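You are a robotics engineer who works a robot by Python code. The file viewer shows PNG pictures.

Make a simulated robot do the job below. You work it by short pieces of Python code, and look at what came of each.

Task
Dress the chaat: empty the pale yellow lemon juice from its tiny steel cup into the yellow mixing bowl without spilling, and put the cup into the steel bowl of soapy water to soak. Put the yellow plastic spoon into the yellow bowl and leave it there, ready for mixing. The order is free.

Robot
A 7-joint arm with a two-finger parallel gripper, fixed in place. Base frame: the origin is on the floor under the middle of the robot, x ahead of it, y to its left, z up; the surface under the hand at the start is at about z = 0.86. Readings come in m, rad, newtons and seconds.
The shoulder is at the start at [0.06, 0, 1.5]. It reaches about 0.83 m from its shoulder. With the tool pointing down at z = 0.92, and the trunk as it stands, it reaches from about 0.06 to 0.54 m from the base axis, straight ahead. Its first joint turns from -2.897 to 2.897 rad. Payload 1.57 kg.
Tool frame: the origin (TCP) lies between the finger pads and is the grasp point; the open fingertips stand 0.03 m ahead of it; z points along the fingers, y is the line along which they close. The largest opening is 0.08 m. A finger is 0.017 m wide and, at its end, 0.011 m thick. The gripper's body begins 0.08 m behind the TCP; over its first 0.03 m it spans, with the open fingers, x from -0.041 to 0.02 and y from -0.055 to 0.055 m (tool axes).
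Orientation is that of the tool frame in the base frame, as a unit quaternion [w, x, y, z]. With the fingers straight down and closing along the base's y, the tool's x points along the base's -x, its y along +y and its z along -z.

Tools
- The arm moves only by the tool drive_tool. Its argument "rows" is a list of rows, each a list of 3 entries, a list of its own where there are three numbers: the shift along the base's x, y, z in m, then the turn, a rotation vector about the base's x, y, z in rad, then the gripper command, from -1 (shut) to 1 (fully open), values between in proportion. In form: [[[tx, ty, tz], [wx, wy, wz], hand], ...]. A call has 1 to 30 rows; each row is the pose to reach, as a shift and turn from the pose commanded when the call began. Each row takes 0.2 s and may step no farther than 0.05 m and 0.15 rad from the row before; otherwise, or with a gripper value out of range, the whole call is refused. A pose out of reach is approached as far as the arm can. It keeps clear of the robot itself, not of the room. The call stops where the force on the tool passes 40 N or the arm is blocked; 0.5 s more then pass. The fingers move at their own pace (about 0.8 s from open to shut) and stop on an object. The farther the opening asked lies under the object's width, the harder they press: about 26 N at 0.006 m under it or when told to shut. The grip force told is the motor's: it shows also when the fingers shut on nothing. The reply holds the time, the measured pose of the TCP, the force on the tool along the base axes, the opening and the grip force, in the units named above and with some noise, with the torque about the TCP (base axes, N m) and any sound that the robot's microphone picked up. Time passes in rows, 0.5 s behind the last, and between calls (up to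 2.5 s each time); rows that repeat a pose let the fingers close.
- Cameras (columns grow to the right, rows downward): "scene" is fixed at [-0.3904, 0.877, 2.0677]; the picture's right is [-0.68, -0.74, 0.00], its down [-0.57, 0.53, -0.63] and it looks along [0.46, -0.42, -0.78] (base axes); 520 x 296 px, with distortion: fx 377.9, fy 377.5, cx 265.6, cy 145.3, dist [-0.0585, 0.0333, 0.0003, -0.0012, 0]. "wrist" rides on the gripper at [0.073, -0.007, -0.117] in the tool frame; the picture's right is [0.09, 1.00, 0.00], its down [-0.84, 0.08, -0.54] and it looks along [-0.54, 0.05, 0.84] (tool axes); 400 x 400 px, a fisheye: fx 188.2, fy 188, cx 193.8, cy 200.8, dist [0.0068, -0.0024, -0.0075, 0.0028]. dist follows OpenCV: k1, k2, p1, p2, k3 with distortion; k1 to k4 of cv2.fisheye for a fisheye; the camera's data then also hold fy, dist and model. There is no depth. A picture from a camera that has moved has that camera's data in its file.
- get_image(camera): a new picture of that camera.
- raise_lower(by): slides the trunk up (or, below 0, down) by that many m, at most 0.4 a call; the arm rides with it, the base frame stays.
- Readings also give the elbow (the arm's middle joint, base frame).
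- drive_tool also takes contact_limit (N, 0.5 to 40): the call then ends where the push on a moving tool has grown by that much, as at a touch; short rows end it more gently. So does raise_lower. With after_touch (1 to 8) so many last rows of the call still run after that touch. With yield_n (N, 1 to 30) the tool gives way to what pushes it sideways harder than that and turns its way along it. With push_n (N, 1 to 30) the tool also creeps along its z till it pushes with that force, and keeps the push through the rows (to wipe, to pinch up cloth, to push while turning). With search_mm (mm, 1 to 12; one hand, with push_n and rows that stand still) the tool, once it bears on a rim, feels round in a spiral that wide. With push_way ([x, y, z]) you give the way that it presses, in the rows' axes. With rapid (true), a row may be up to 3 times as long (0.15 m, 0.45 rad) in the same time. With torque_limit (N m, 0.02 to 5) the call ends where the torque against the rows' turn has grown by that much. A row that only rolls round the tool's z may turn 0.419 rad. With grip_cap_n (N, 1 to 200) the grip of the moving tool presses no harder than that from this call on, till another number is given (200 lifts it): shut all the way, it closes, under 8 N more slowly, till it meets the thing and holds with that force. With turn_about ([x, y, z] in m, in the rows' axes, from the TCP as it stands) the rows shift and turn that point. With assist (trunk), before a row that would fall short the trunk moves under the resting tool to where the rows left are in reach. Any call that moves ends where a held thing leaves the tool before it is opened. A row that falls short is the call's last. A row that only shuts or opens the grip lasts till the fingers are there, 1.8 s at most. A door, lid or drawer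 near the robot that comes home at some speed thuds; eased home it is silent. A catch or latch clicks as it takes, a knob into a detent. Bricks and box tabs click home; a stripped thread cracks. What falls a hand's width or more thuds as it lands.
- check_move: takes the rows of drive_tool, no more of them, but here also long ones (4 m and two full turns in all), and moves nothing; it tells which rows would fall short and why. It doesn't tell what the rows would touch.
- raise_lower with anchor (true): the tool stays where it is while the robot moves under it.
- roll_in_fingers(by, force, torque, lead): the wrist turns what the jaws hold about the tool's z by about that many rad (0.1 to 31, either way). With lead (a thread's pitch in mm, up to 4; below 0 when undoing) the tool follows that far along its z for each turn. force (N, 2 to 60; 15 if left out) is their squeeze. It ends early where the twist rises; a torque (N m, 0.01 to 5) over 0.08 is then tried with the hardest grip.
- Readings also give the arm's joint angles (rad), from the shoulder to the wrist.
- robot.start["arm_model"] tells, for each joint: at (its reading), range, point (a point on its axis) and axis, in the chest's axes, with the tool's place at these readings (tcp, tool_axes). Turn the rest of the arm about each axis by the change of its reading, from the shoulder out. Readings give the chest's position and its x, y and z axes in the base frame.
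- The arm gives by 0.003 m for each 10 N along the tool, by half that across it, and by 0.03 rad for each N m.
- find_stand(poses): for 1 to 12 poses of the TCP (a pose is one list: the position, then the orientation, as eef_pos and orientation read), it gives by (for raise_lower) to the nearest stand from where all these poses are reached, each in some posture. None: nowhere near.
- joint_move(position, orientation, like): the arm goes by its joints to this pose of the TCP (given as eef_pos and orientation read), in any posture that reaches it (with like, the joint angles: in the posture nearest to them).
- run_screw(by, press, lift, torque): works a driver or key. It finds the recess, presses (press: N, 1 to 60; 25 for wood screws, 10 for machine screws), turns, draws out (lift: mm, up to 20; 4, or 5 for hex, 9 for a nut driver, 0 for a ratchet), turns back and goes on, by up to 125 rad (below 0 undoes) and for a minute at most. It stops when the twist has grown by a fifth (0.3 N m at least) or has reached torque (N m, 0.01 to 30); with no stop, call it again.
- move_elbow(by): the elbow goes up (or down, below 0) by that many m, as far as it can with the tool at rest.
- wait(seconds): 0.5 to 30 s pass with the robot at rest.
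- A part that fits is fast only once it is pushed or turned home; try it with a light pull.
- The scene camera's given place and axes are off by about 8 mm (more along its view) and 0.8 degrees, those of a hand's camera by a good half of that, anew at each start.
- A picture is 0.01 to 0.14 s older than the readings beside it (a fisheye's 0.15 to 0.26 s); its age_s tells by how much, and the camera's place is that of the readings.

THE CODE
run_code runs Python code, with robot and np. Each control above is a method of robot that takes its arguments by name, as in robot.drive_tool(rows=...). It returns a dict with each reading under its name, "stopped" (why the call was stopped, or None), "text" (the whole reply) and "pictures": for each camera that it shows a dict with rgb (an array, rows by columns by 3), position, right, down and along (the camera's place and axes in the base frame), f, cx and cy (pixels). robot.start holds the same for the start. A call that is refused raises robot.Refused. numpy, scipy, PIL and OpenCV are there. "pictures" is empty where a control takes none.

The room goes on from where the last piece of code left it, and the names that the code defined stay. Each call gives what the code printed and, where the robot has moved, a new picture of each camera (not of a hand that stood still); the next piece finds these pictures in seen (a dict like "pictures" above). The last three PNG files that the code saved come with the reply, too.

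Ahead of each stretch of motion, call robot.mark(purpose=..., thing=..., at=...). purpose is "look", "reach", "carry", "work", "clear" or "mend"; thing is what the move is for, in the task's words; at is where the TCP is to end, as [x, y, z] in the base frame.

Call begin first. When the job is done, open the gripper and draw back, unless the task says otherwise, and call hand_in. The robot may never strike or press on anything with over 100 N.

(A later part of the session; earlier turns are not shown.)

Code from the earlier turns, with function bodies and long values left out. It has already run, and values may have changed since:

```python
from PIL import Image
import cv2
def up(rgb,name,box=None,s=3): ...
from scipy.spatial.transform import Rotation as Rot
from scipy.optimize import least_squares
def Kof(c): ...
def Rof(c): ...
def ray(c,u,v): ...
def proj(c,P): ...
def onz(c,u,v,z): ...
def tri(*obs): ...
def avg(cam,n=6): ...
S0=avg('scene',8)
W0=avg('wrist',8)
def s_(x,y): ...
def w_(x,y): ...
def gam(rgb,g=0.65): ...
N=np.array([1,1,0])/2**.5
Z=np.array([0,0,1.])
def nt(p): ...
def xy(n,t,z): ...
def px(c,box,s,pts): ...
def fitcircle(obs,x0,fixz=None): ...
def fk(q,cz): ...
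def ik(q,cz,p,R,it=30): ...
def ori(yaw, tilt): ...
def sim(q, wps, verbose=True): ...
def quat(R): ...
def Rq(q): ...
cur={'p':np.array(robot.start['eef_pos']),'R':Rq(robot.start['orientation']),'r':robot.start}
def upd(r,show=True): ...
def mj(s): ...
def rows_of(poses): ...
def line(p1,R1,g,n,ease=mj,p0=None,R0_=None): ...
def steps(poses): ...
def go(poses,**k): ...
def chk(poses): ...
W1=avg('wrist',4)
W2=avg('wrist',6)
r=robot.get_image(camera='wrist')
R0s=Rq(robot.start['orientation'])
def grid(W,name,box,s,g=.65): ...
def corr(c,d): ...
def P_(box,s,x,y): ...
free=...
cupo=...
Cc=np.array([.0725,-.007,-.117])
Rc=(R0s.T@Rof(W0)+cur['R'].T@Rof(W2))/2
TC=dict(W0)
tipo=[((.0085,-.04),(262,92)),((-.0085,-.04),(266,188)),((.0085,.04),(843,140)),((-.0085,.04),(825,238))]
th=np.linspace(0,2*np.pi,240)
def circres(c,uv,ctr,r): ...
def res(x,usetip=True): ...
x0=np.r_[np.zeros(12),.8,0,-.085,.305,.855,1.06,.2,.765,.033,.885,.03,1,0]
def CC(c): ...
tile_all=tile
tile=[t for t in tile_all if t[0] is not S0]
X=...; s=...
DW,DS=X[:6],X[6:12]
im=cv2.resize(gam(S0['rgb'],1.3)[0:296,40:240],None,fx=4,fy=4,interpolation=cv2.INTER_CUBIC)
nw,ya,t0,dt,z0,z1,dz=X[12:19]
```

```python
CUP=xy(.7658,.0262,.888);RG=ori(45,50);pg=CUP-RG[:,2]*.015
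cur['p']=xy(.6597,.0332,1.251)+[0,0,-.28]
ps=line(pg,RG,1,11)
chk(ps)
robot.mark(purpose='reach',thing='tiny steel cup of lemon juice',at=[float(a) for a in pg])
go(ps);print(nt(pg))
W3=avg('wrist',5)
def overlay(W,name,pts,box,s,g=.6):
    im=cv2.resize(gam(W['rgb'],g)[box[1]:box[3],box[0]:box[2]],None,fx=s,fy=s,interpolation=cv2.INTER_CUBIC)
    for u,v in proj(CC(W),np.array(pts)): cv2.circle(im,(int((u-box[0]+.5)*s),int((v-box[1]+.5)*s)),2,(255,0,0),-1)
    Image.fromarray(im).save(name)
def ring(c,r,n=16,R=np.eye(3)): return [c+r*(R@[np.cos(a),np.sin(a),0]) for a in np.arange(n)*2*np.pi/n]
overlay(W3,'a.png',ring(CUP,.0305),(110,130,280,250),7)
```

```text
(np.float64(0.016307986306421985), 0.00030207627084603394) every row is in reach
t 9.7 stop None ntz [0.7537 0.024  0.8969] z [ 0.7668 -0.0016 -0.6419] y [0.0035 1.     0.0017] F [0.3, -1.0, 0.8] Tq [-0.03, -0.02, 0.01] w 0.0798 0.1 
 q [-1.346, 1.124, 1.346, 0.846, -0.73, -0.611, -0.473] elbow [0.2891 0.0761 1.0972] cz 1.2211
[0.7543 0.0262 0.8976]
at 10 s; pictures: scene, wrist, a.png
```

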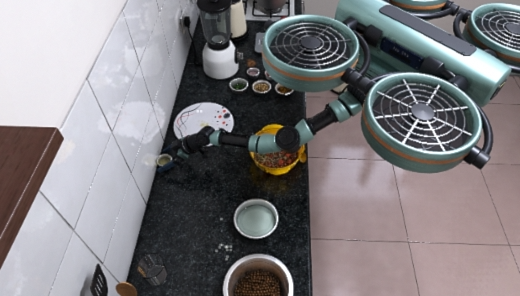

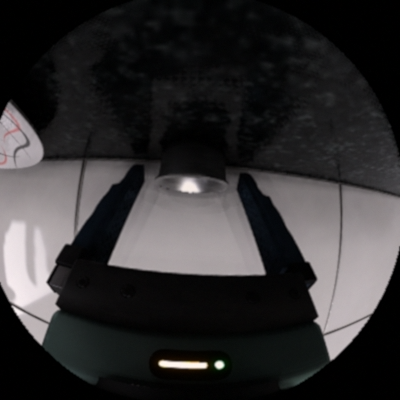

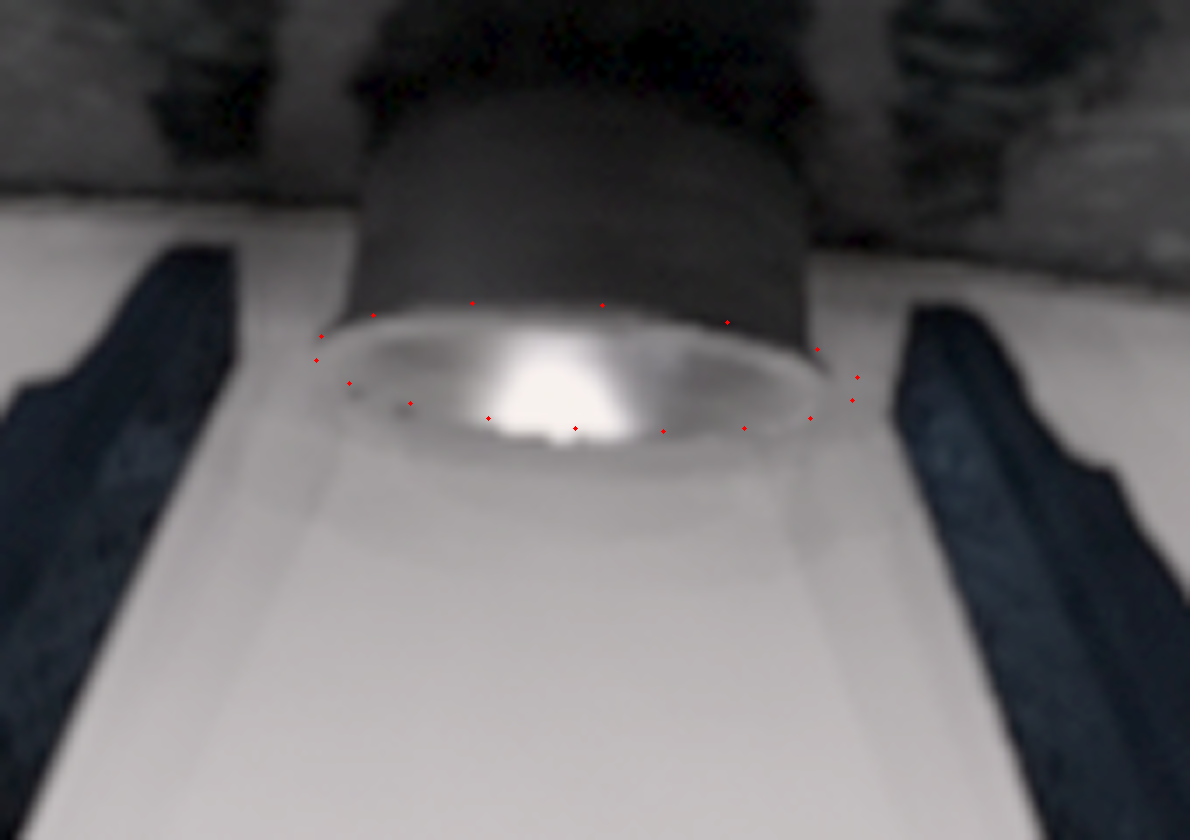

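```python
G=lambda w: w/.04-1
ps=[(cur['p'],cur['R'],G(w)) for w in (.072,.066,.062,.058,.054,.050,.050)]
r=go(ps)
W4=avg('wrist',4);overlay(W4,'a.png',[CUP],(110,130,280,250),7)
pG=cur['p'].copy();RGm=cur['R'].copy()
if .052<r['grip_width']<.064 and np.linalg.norm(r['contact_force'])<8:
    p1=cur['p']+xy(-.04,0,.03)
    robot.mark(purpose='carry',thing='tiny steel cup of lemon juice',at=[float(a) for a in p1])
    go(line(p1,cur['R'],G(.05),8))
    W5=avg('wrist',4);overlay(W5,'b.png',[CUP+cur['p']-pG],(110,130,280,250),7)
```

```text
t 11.9 stop None ntz [0.7532 0.0262 0.8975] z [ 0.7672  0.0079 -0.6414] y [-0.0073  1.      0.0037] F [-0.5, -0.1, 0.2] Tq [-0.04, 0.03, -0.03] w 0.0577 25.6 
 q [-1.347, 1.122, 1.344, 0.855, -0.712, -0.618, -0.492] elbow [0.29   0.0787 1.0981] cz 1.2211
t 13.9 stop None ntz [0.7147 0.0271 0.9271] z [ 0.7652  0.0066 -0.6438] y [-0.0061  1.      0.003 ] F [0.5, 0.7, -0.1] Tq [0.02, 0.0, 0.0] w 0.0577 25.0 
 q [-1.553, 1.103, 1.4, 1.227, -0.611, -0.791, -0.621] elbow [0.2599 0.1268 1.0897] cz 1.2207
at 14 s; pictures: scene, wrist, a.png, b.png
```

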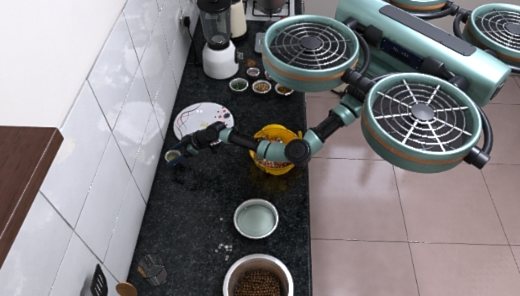

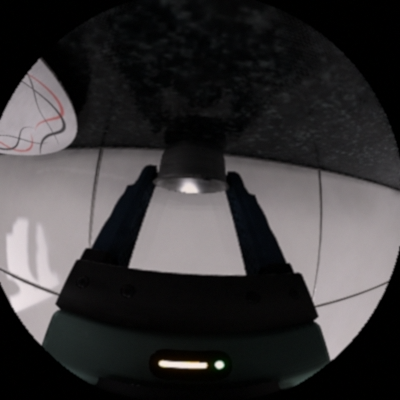

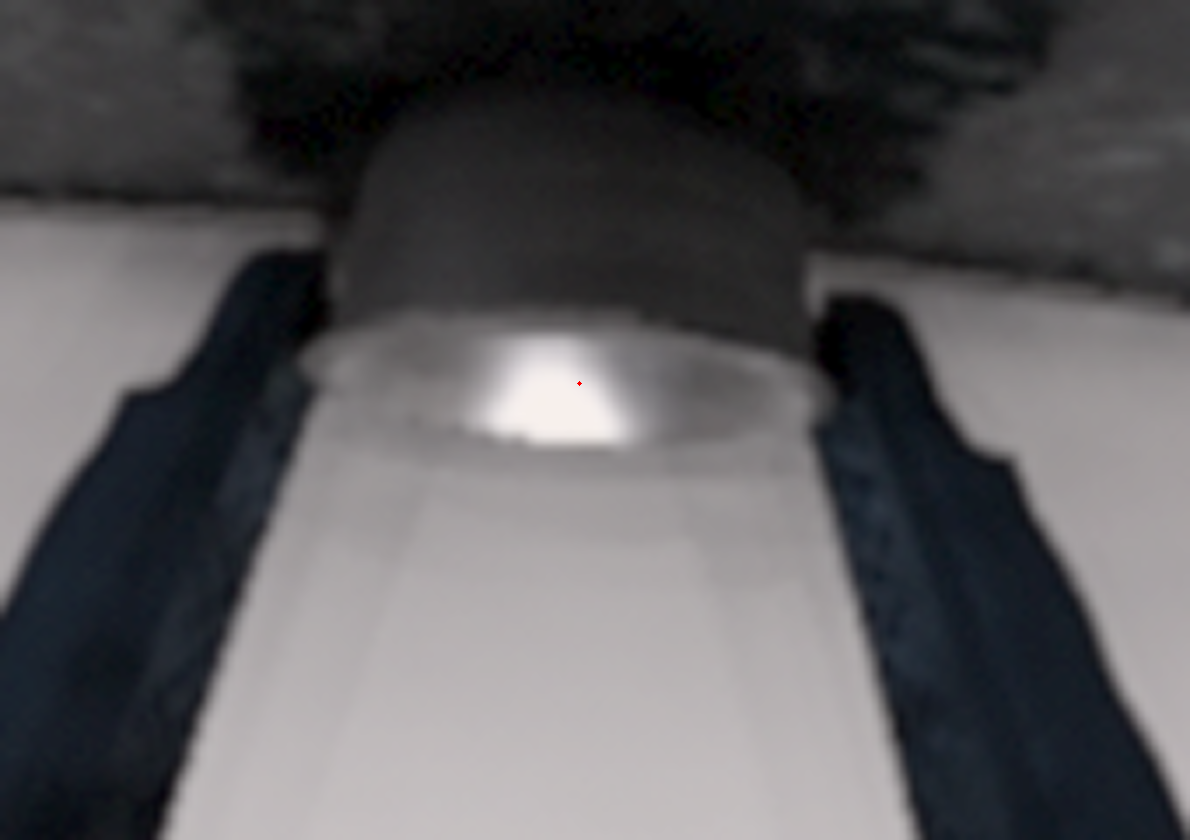

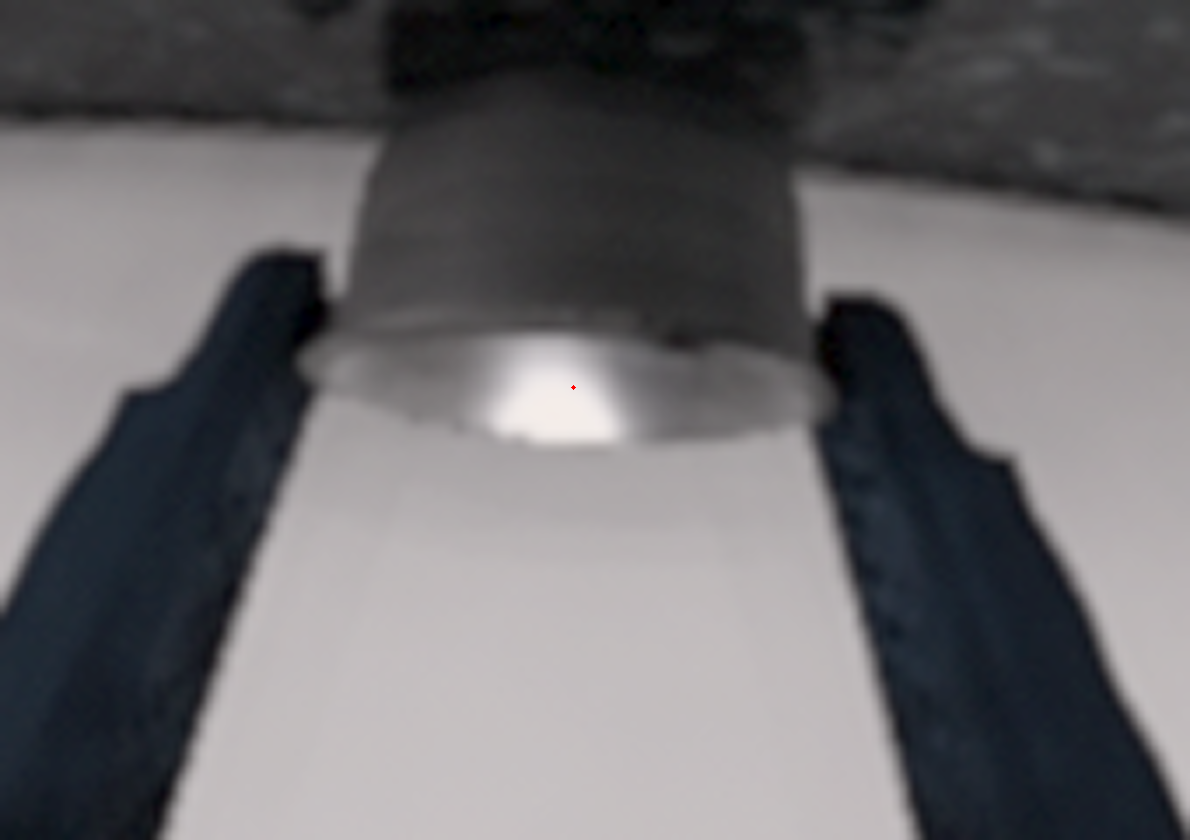

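```python
def CCo(ob): return [(CC(c),u,v) for c,u,v in ob]
ob=CCo(px(S0,(235,110),12,[(165,450),(200,350),(270,275),(680,250),(790,350),(838,450),(800,560),(720,650)])+px(W0,(140,0),7,[(328,400),(375,245),(470,165),(640,140),(760,165),(980,440),(950,590),(860,690),(680,740),(570,725)]))
x,e=fitcircle(ob,[.25,.22,.93,.1]);print('ybowl',x,nt(x[:3]),e)
for a,b in [((325,232),(565,725)),((620,220),(338,510)),((355,700),(975,395)),((690,685),(770,165)),((480,165),(395,685)),((520,780),(915,215))]:
    p,e=tri(*CCo(px(S0,(235,110),12,[a])+px(W0,(140,0),7,[b])));print(nt(p),e)
so=CCo([s_(*p) for p in [(455,875),(480,820),(545,795),(610,820),(635,875),(608,932),(545,956),(480,932)]]+[w_(*p) for p in [(908,85),(920,125),(955,168),(995,188),(1025,180)]])
for z in (.885,.895,.905,.915):
    x,e=fitcircle(so,[.12,.47,.9,.07],z);print('soak',x,nt(x[:3]),e)
grid(S0,'a.png',(225,190,290,250),14);grid(W0,'b.png',(290,10,360,75),14)
LIP=RG.T@(RG[:,2]*.015+N*.030+Z*.001);CT=RG.T@(RG[:,2]*.015+Z*.001);print(LIP)
qn=np.array(cur['r']['joint angles'])
for cz in (1.34,1.38):
  for py in (-25,-15,-5):
    print(cz,py)
    lip=xy(.345,-.015,.955)
    w=[('s',cur['p']+[0,0,cz-1.221],45,50,cz),('bowl',lip+[0,0,.03]-ori(py,50)@LIP,py,50,cz)]+[('p%d'%t,lip-ori(py,t)@LIP,py,t,cz) for t in (0,-55)]
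    sim(qn,w)
```

```text
ybowl [0.2439 0.2232 0.9312 0.1065] [ 0.3303 -0.0146  0.9312] 0.0017161462427932686
[ 0.3899 -0.1043  0.9331] [0.0011, 0.0011]
[ 0.2908 -0.1143  0.932 ] [0.0004, 0.0004]
[0.3739 0.0844 0.9298] [0.0025, 0.0025]
[0.2715 0.0765 0.9315] [0.0032, 0.0032]
[ 0.3424 -0.1381  0.9314] [0.0047, 0.0047]
[0.3166 0.1108 0.9277] [0.0036, 0.0036]
soak [0.0849 0.4746 0.885  0.0755] [0.3957 0.2756 0.885 ] 0.007801031426614828
soak [0.0829 0.4743 0.895  0.0764] [0.394  0.2768 0.895 ] 0.003785752767544547
soak [0.0811 0.474  0.905  0.0775] [0.3926 0.2778 0.905 ] 0.0006816333726025284
soak [0.0797 0.4737 0.915  0.0789] [0.3913 0.2786 0.915 ] 0.004362728743048418
[-0.02   -0.      0.0373]
1.34 -25
  bowl     [-2.68  1.17  1.99  1.97 -1.89 -1.02  1.34] elbow [-0.02  0.22  1.21] err 0.000 margin 0.18 ez 1.19
  p0       [-2.03  1.52  1.98  2.21 -1.28 -1.28  0.2 ] elbow [0.17 0.23 1.31] err 0.000 margin 0.20 ez 1.22
  p-55     [-1.13  1.44  2.14  1.6  -1.51 -1.97 -0.11] elbow [0.33 0.03 1.28] err 0.000 margin 0.04 ez 1.28
1.34 -15
  bowl     [-2.77  1.24  2.1   2.09 -1.84 -0.81  1.21] elbow [-0.04  0.22  1.23] err 0.000 margin 0.10 ez 1.19
  p0       [-2.01  1.57  2.01  2.22 -1.29 -1.22 -0.  ] elbow [0.17 0.23 1.33] err 0.000 margin 0.13 ez 1.24
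  p-55     [-1.12  1.46  2.16  1.49 -1.64 -1.93 -0.14] elbow [0.33 0.03 1.29] err 0.000 margin 0.08 ez 1.29
1.34 -5
  bowl     [-2.77  1.38  2.23  2.21 -1.77 -0.51  1.03] elbow [-0.05  0.23  1.26] err 0.000 margin 0.09 ez 1.18
  p0       [-1.98  1.63  2.05  2.23 -1.31 -1.16 -0.21] elbow [0.18 0.23 1.35] err 0.000 margin 0.14 ez 1.28
  p-55     [-1.11  1.48  2.18  1.38 -1.77 -1.9  -0.17] elbow [0.33 0.03 1.29] err 0.000 margin 0.11 ez 1.29
1.38 -25
  bowl     [-2.66  1.12  2.06  1.87 -1.89 -0.97  1.44] elbow [-0.01  0.22  1.24] err 0.000 margin 0.20 ez 1.23
  p0       [-2.01  1.44  2.07  2.14 -1.17 -1.24  0.21] elbow [0.17 0.23 1.33] err 0.000 margin 0.22 ez 1.25
  p-55     [-1.12  1.32  2.14  1.49 -1.4  -1.96 -0.08] elbow [0.32 0.03 1.29] err 0.000 margin 0.05 ez 1.29
1.38 -15
  bowl     [-2.73  1.2   2.18  1.99 -1.85 -0.75  1.31] elbow [-0.04  0.22  1.26] err 0.000 margin 0.13 ez 1.23
  p0       [-1.99  1.49  2.1   2.15 -1.19 -1.19 -0.  ] elbow [0.17 0.23 1.34] err 0.000 margin 0.16 ez 1.27
  p-55     [-1.1   1.35  2.16  1.37 -1.55 -1.91 -0.11] elbow [0.33 0.02 1.3 ] err 0.000 margin 0.09 ez 1.30
1.38 -5
  bowl     [-2.72  1.34  2.32  2.11 -1.83 -0.43  1.16] elbow [-0.04  0.23  1.29] err 0.000 margin 0.14 ez 1.22
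  p0       [-1.95  1.55  2.14  2.16 -1.21 -1.12 -0.22] elbow [0.18 0.22 1.36] err 0.000 margin 0.18 ez 1.31
  p-55     [-1.08  1.37  2.19  1.26 -1.69 -1.88 -0.13] elbow [0.33 0.02 1.3 ] err 0.000 margin 0.13 ez 1.30
at 14 s; pictures: a.png, b.png
```

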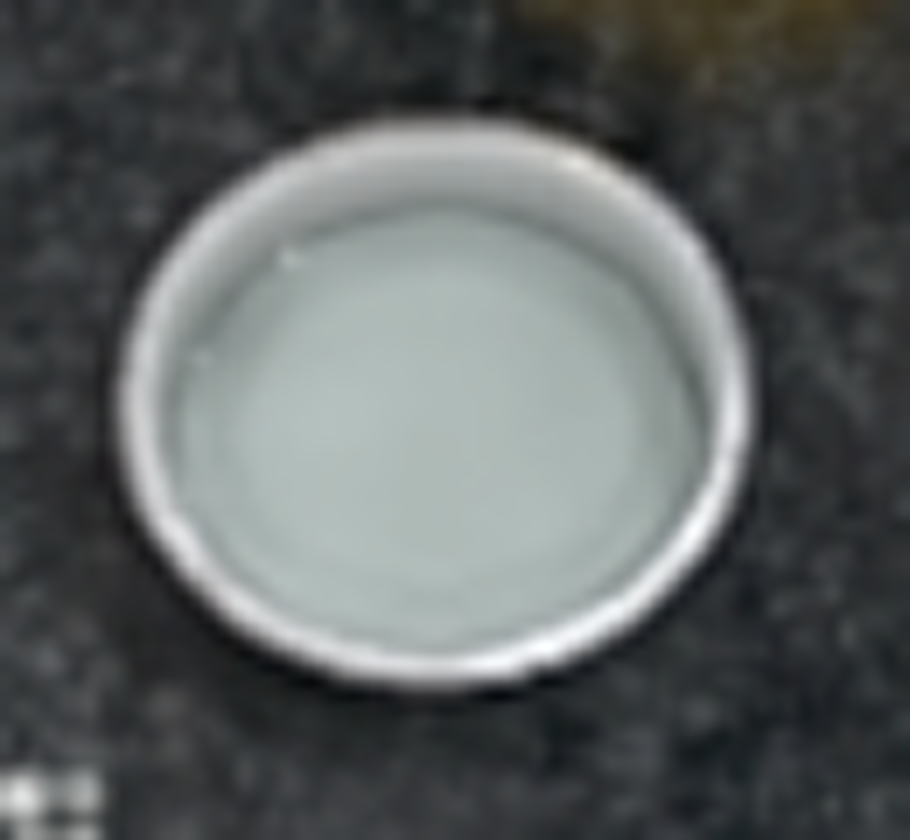

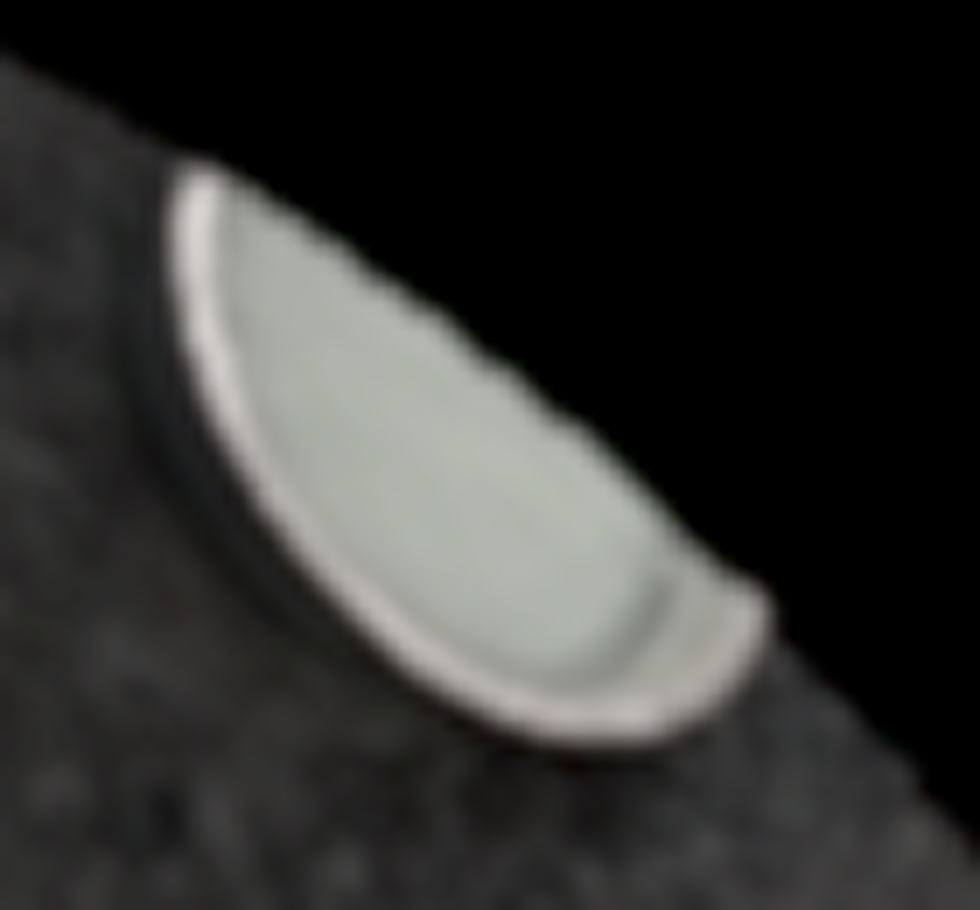

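```python
PY=-25;lip0=xy(.335,-.005,.978)
pS=lip0-ori(PY,50)@LIP
robot.mark(purpose='carry',thing='tiny steel cup of lemon juice',at=[float(a) for a in pS])
upd(robot.raise_lower(by=0.14))
def mj5(s): return .5*(s*s*(3-2*s))+.5*s**3*(10-15*s+6*s*s)
ps=line(pS,ori(PY,50),G(.05),20,mj5)
t=robot.check_move(rows=rows_of(ps))['text'];print(steps(ps),t)
if 'every row is in reach' in t:
    go(ps);print(nt(pS))
    W6=avg('wrist',4);S6=avg('scene',4)
    YB=xy(.3303,-.0146,.931)
    overlay(W6,'a.png',ring(YB,.105,24)+[cur['p']+cur['R']@CT],(0,0,400,400),3)
    grid(S6,'b.png',(200,90,340,230),7)
```

```text
t 16.6 stop None ntz [0.7145 0.0288 1.0667] z [ 0.7652  0.0066 -0.6438] y [-0.0061  1.      0.003 ] F [0.0, -0.2, -0.9] Tq [0.02, 0.01, 0.02] w 0.0577 25.9 
 q [-1.553, 1.103, 1.405, 1.223, -0.611, -0.785, -0.623] elbow [0.2573 0.1213 1.2314] cz 1.3599
(np.float64(0.03372164348161452), 0.10306225934104424) every row is in reach
t 21.2 stop None ntz [0.3212 0.0319 0.9889] z [ 0.2553 -0.7223 -0.6427] y [ 0.9412  0.3378 -0.0058] F [0.5, 1.0, -1.1] Tq [-0.01, -0.01, 0.02] w 0.0577 25.3 
 q [-2.709, 1.133, 2.033, 1.909, -1.885, -1.033, 1.426] elbow [-0.0256  0.2181  1.2202] cz 1.3596
[0.3208 0.034  0.9866]
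at 21 s; pictures: scene, wrist, a.png, b.png
```

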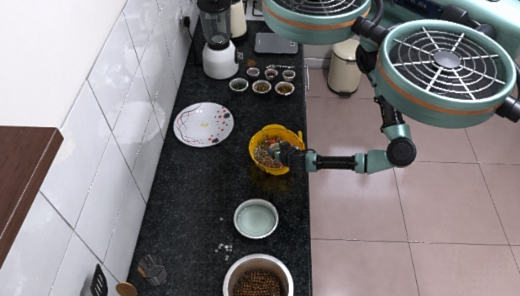

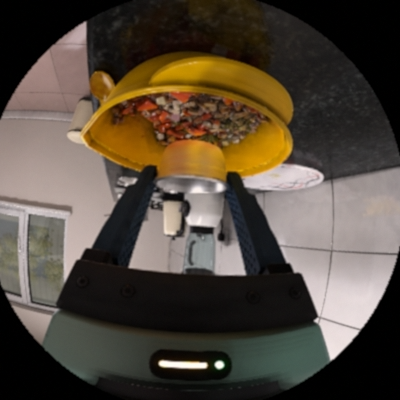

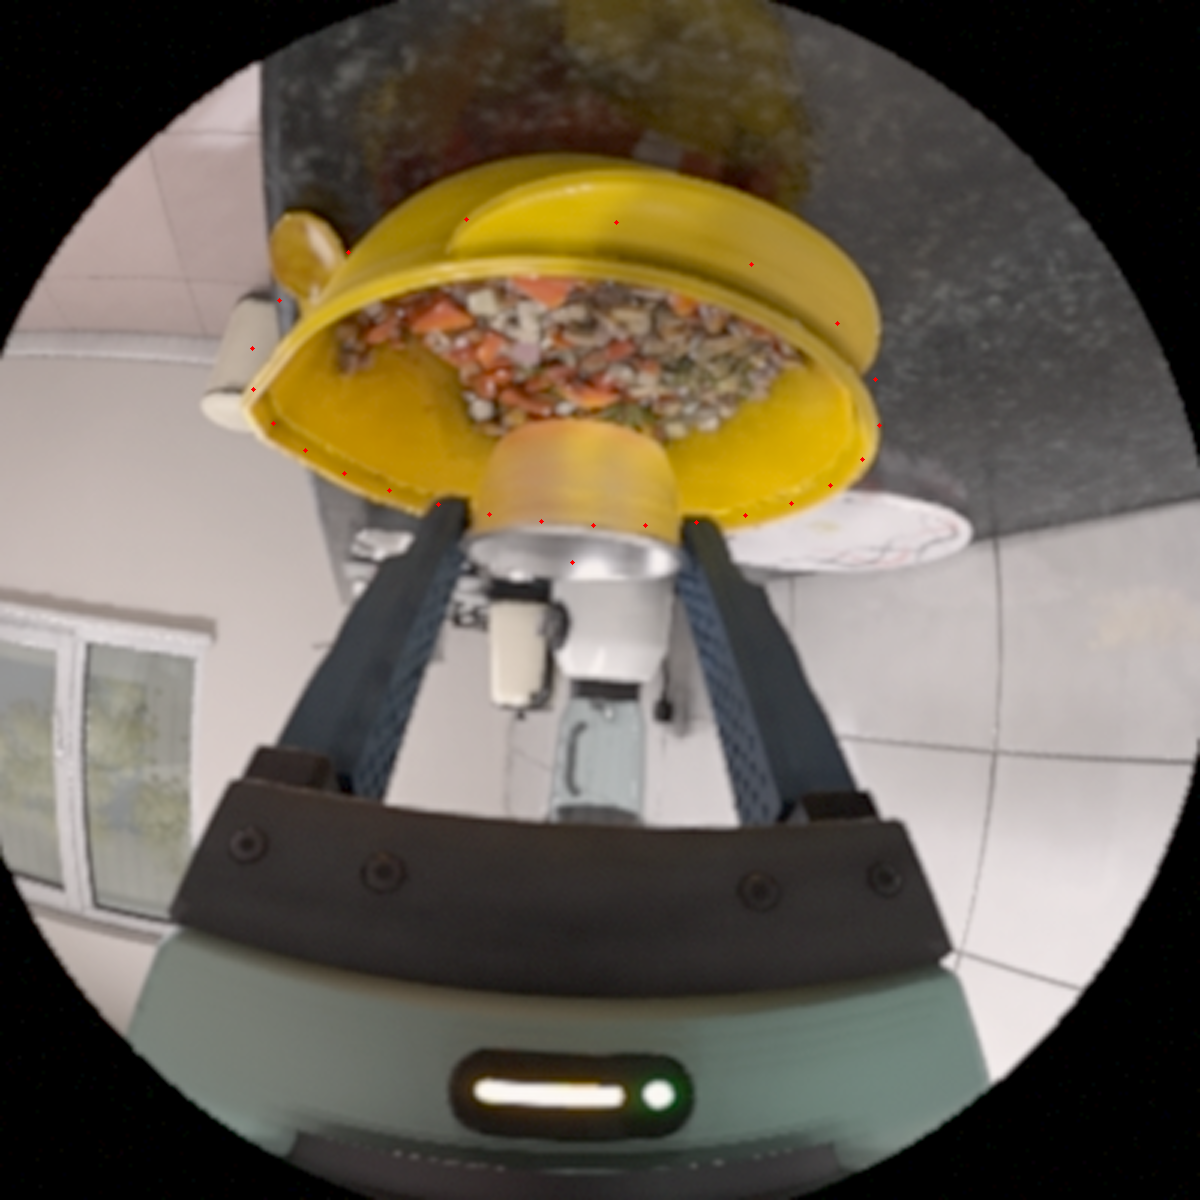

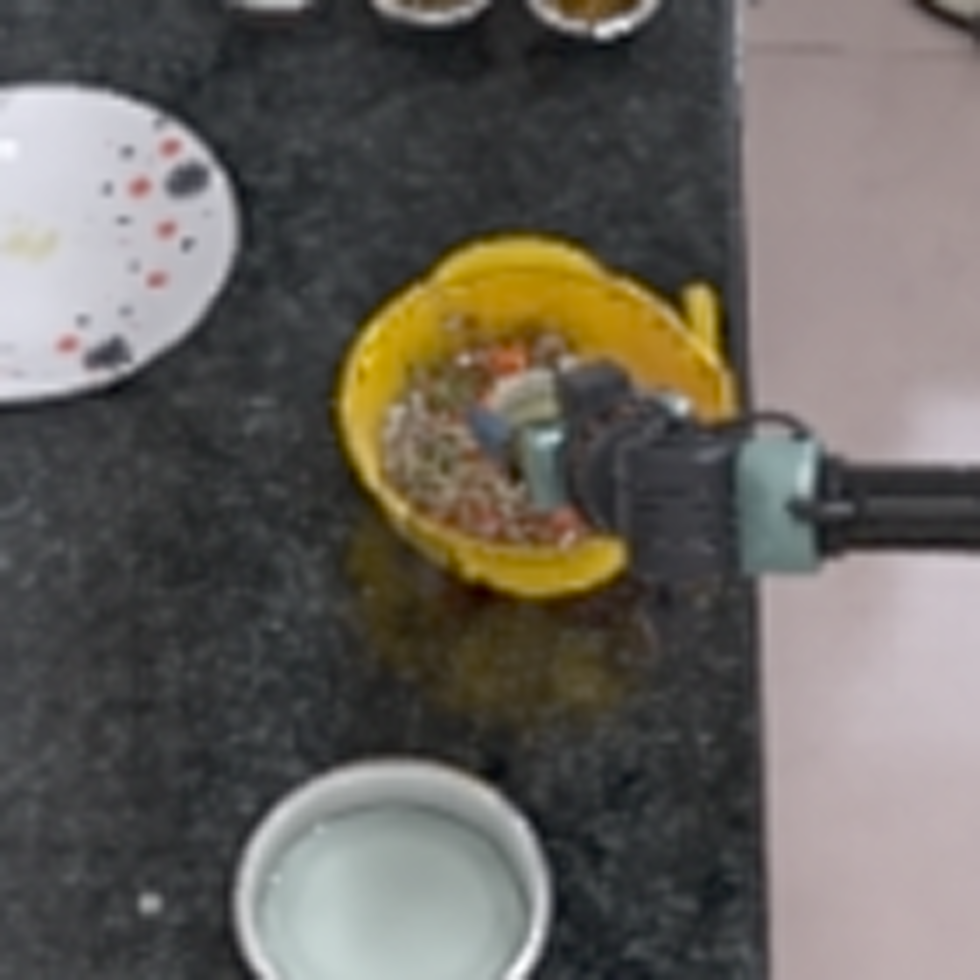

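```python
ps=[];n=24
for s in np.arange(1,n+1)/n:
    e=.5*s+.5*mj(s);t=50-108*e
    lip=lip0+xy(-.003,-.003,-.036)*mj(min(1,s/.4))
    R=ori(PY,t);ps.append((lip-R@LIP,R,G(.05)))
ps+= [ps[-1]]*5
t=robot.check_move(rows=rows_of(ps))['text'];print(steps(ps),t)
if 'every row is in reach' in t:
    robot.mark(purpose='work',thing='lemon juice into the yellow mixing bowl',at=[float(a) for a in ps[-1][0]])
    go(ps);print(nt(ps[-1][0]))
    W7=avg('wrist',4);S7=avg('scene',4)
    overlay(W7,'a.png',ring(YB,.105,24)+[cur['p']+cur['R']@CT],(0,0,400,400),3)
    grid(S7,'b.png',(200,90,340,230),7)
```

```text
(np.float64(0.004153310685495599), 0.09803841657686897) every row is in reach
t 27.1 stop None ntz [ 0.3384 -0.0287  0.9793] z [-0.2878  0.7948 -0.5343] y [0.9401 0.3408 0.0006] F [0.0, 0.0, -1.2] Tq [0.0, -0.01, 0.03] w 0.0577 25.8 
 q [-1.052, 1.403, 2.26, 1.522, -1.532, -1.883, -0.126] elbow [0.3333 0.0117 1.2936] cz 1.3627
[ 0.3392 -0.0278  0.9788]
at 28 s; pictures: scene, wrist, a.png, b.png
```

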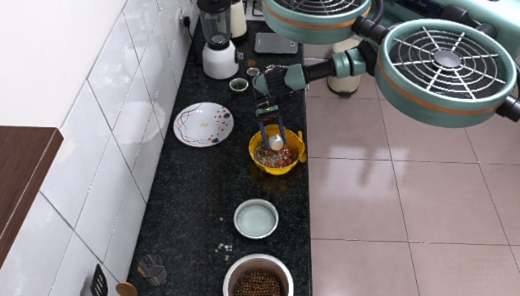

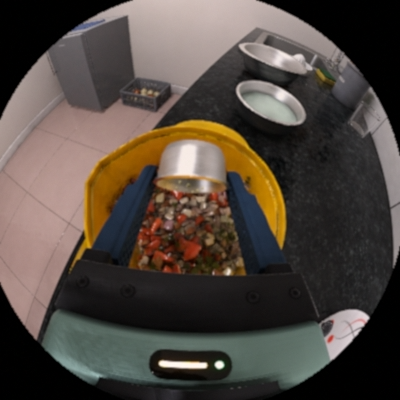

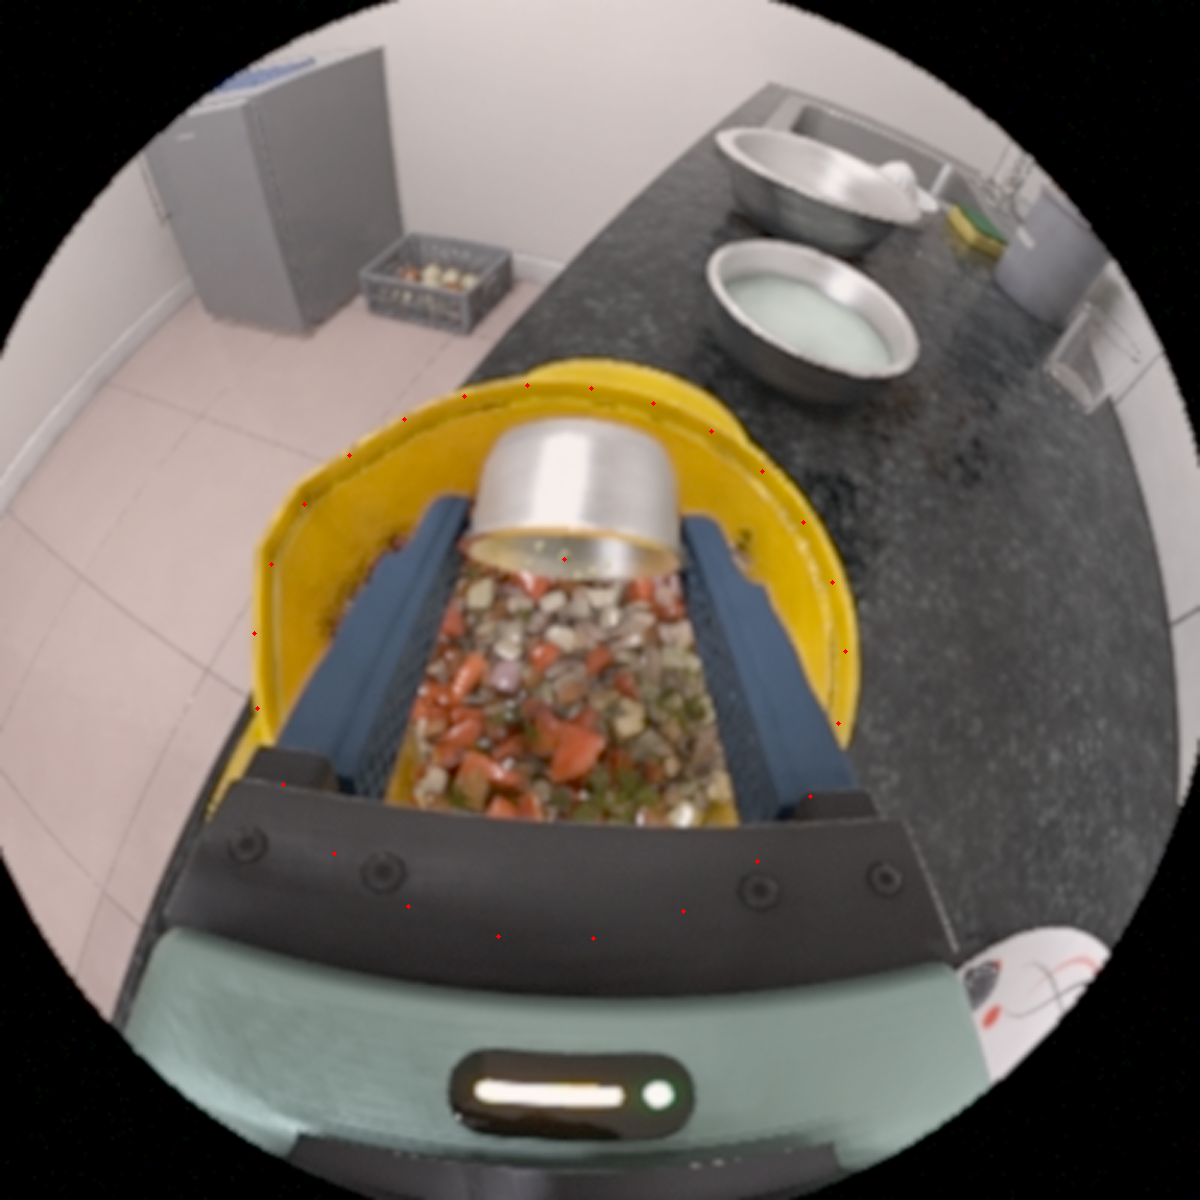

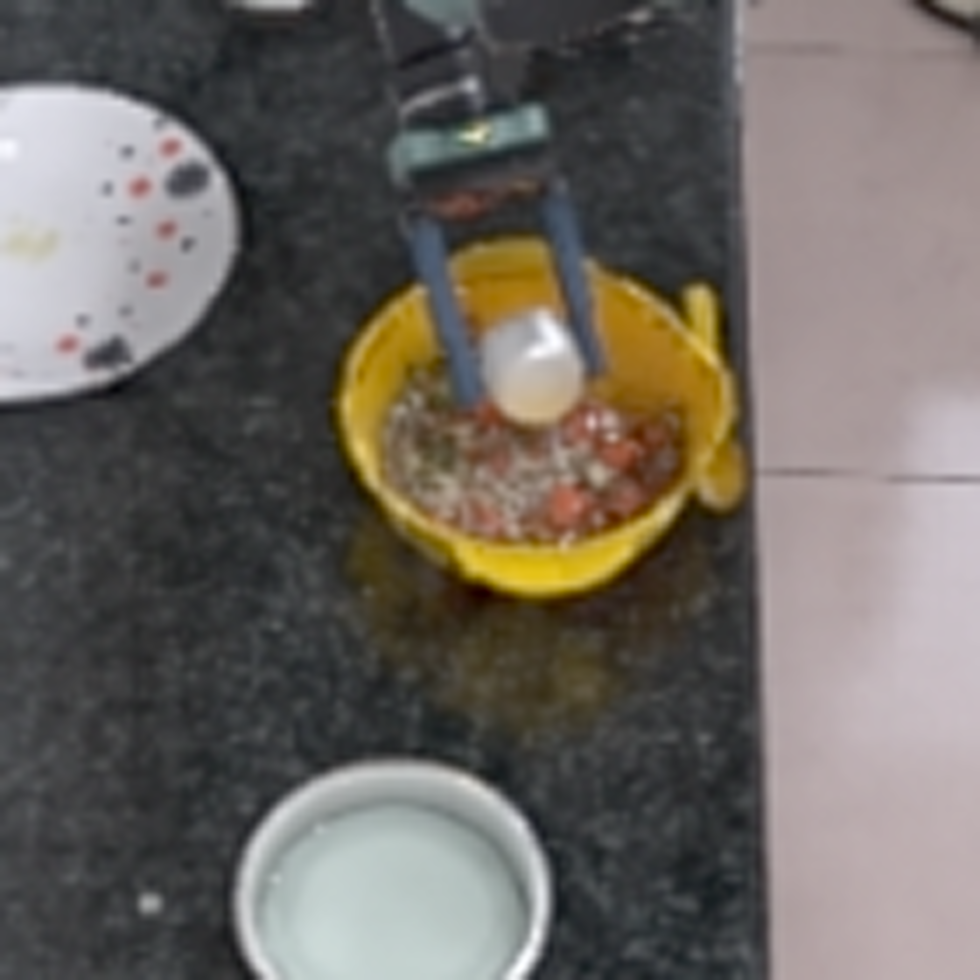

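```python
W7b=avg('wrist',6)
grid(W7b,'a.png',(140,130,245,220),10,.8)
grid(W7b,'b.png',(225,30,325,145),10)
so2=so+CCo(px(W7,(0,0),3,[(707,272),(722,247),(765,239),(830,254),(890,295),(918,345),(900,372),(865,378),(790,355),(730,310)]))
x,e=fitcircle(so2,[.08,.47,.9,.07]);print('soak',x,nt(x[:3]),e);SB=x[:3].copy()
wo=CCo(px(S0,(225,190),14,[(430,205),(290,255),(190,350),(580,245),(680,350)])+px(W7,(0,0),3,[(730,283),(765,274),(815,284),(860,310),(890,350)]))
x,e=fitcircle(wo,[.08,.47,.88,.06]);print('water',x,nt(x[:3]),e)
po=CCo([s_(*p) for p in [(413,1150),(440,1075),(500,1025),(555,1014),(620,1030),(675,1085),(695,1150)]]+px(W7,(0,0),3,[(716,137),(750,127),(810,138),(745,168),(810,198),(880,220),(915,222)]))
x,e=fitcircle(po,[-.06,.62,.92,.1]);print('pot',x,nt(x[:3]),e)
```

```text
soak [0.0807 0.4749 0.9083 0.0788] [0.3929 0.2787 0.9083] 0.002273415267163434
water [0.082  0.4767 0.8852 0.0652] [0.395  0.2791 0.8852] 0.0014500224425036971
pot [-0.1116  0.6375  0.9323  0.1118] [0.3719 0.5297 0.9323] 0.004315347064080596
at 28 s; pictures: a.png, b.png
```

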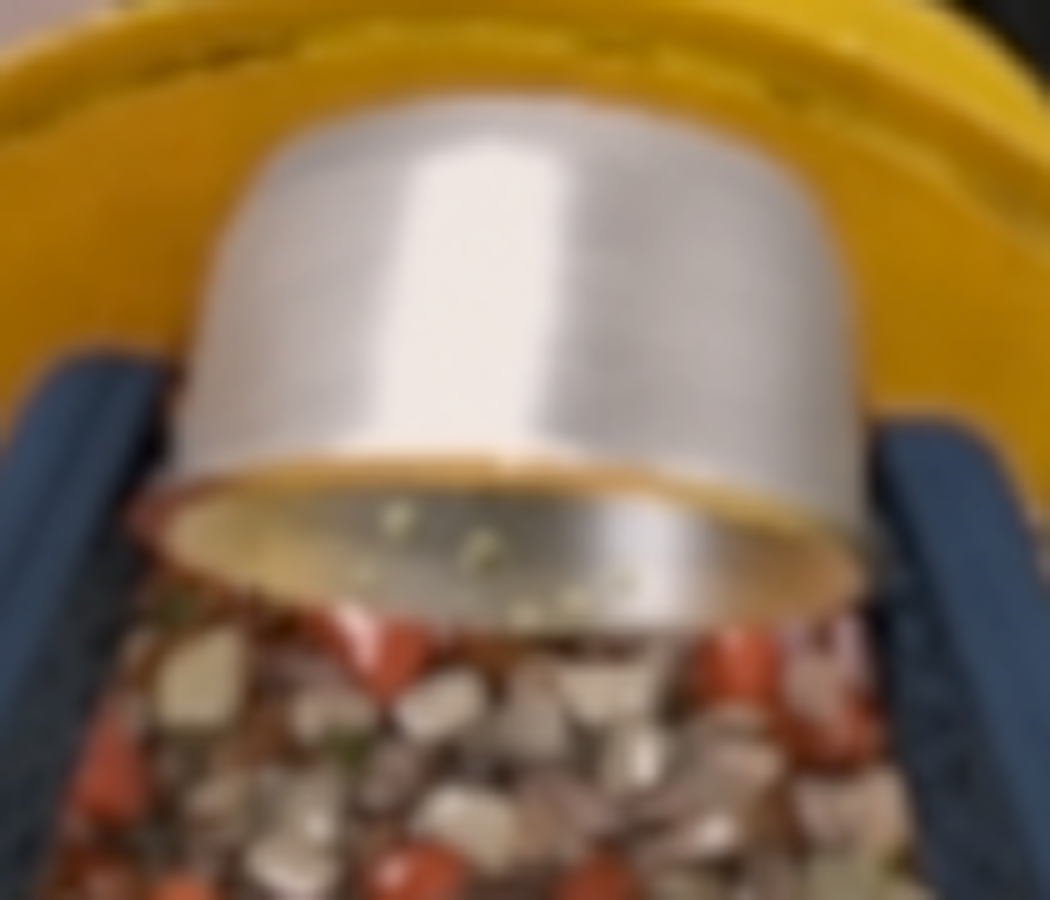

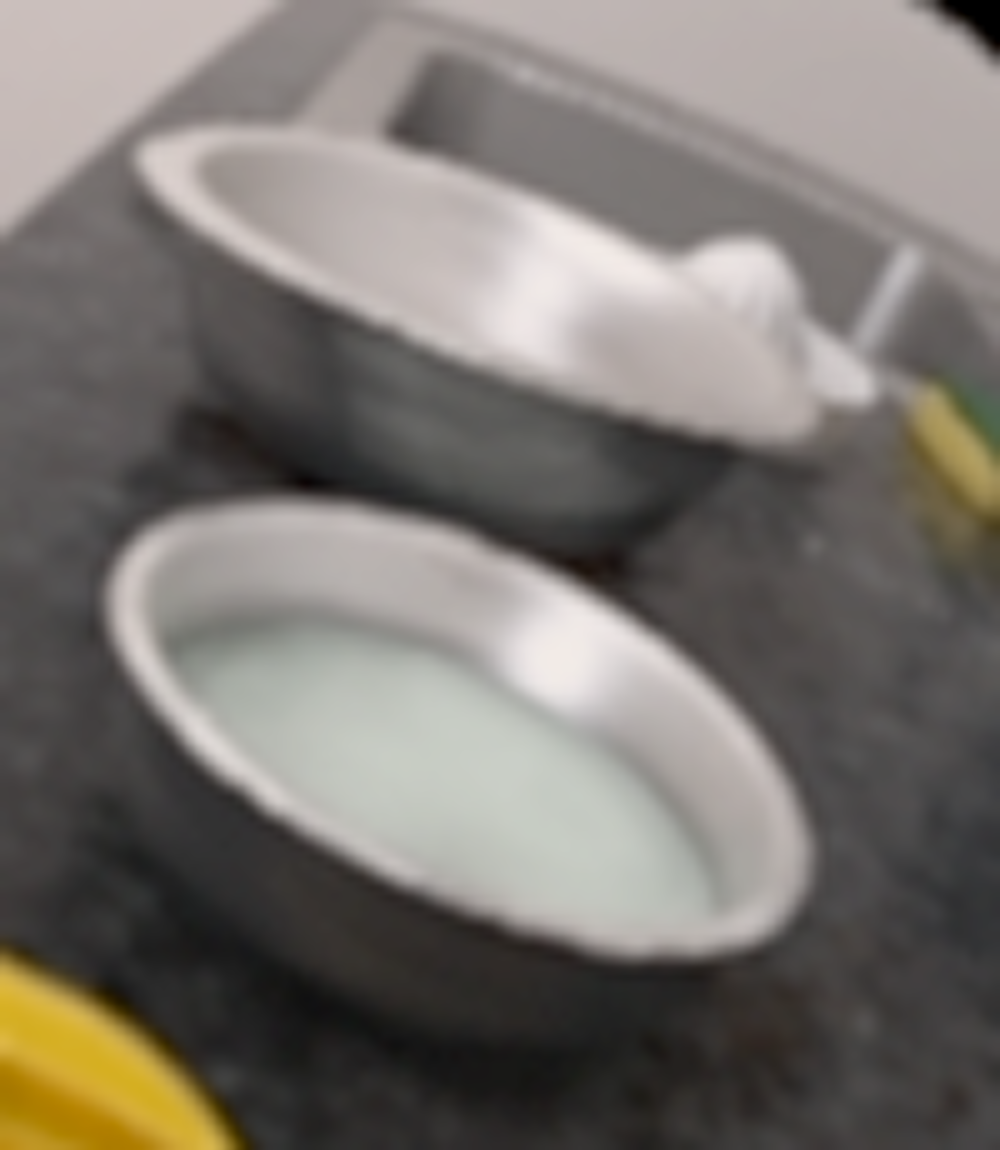

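```python
from scipy.interpolate import CubicSpline, PchipInterpolator
def curve(keys,n,g,ease=mj,off=np.zeros(3)):
    # keys: (s,n,t,z,yaw,tilt) for the tool point off
    k=np.array(keys,float);f=PchipInterpolator(k[:,0],k[:,1:]);o=[]
    for s in np.arange(1,n+1)/n:
        v=f(ease(s));R=ori(v[3],v[4]);o.append((xy(*v[:3])-R@off,R,g(s) if callable(g) else g))
    return o
c0=nt(cur['p']+cur['R']@CT);print(c0)
keys=[(0,*c0,PY,-58),(.3,.347,.035,1.005,-30,-25),(.55,.368,.15,1.005,-38,-3),(.8,.39,.262,.97,-44,10),(1,.393,.275,.912,-45,18)]
ps=curve(keys,20,G(.05),lambda s:.3*s+.7*mj(s),CT)
t=robot.check_move(rows=rows_of(ps))['text'];print(steps(ps),t)
if 'every row is in reach' in t and steps(ps)[1]<.15:
    robot.mark(purpose='carry',thing='empty cup into the steel bowl of soapy water',at=[float(a) for a in ps[-1][0]-[0,0,.016]])
    r=go(ps)
    if r['stopped'] is None:
        r=go(line(cur['p']-[0,0,.020],cur['R'],G(.05),5,lambda s:s),contact_limit=3)
        print(r['text'])
    print('cup',nt(cur['p']+cur['R']@CT))
    W8=avg('wrist',4);S8=avg('scene',4)
    grid(W8,'a.png',(70,60,320,260),4);grid(S8,'b.png',(200,140,340,280),7)
```

```text
[ 0.3344 -0.0177  0.971 ]
(np.float64(0.037700974213300494), 0.1156773629246759) every row is in reach
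t 32.6 stop None ntz [0.3932 0.2808 0.9244] z [ 0.0004 -0.2995 -0.9541] y [ 1.      0.0029 -0.0005] F [-0.2, -0.4, 0.7] Tq [0.03, 0.01, -0.01] w 0.0577 25.3 
 q [-2.072, 1.297, 1.934, 0.874, -1.885, -1.244, 2.047] elbow [0.1512 0.2217 1.2689] cz 1.3624
t 34.2 stop stopped in row 5: the force on the tool changed by as much as was asked; the commanded pose now lies on the row's line, as far along as the tool got ntz [0.3927 0.2814 0.9102] z [ 0.0004 -0.2995 -0.9541] y [ 1.      0.0029 -0.0005] F [-0.6, 0.4, 1.0] Tq [0.01, 0.02, 0.01] w 0.0577 25.0 
 q [-2.042, 1.26, 1.923, 0.806, -1.874, -1.237, 2.08] elbow [0.1585 0.2191 1.2582] cz 1.3623
  ! stopped in row 5: the force on the tool changed by as much as was asked; the commanded pose now lies on the row's line, as far along as the tool got
time: 34.2
eef_pos: [0.0787, 0.4766, 0.9102]
orientation: [0.14, 0.377, 0.914, -0.058]
contact_force: [-0.6, 0.4, 1.0]
wrist_torque: [0.01, 0.02, 0.01]
grip_width: 0.0577
gripper_force: 25.0
joint angles: [-2.042, 1.26, 1.923, 0.806, -1.874, -1.237, 2.08]
elbow: [-0.0428, 0.267, 1.2582]
joints allow a turn about the tool's z of: [0.873, -5.236]
trunk travel left (down, up): [-0.737, 0.253]
chest position: [-0.0002, 0.0007, 1.3623]
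chest axes: [[1.0, 0.0, 0.0], [0.0, 1.0, 0.0002], [0.0, -0.0002, 1.0]]
stopped in row 5: the force on the tool changed by as much as was asked; the commanded pose now lies on the row's line, as far along as the tool got
cup [0.3927 0.2763 0.8967]
at 34 s; pictures: scene, wrist, a.png, b.png
```

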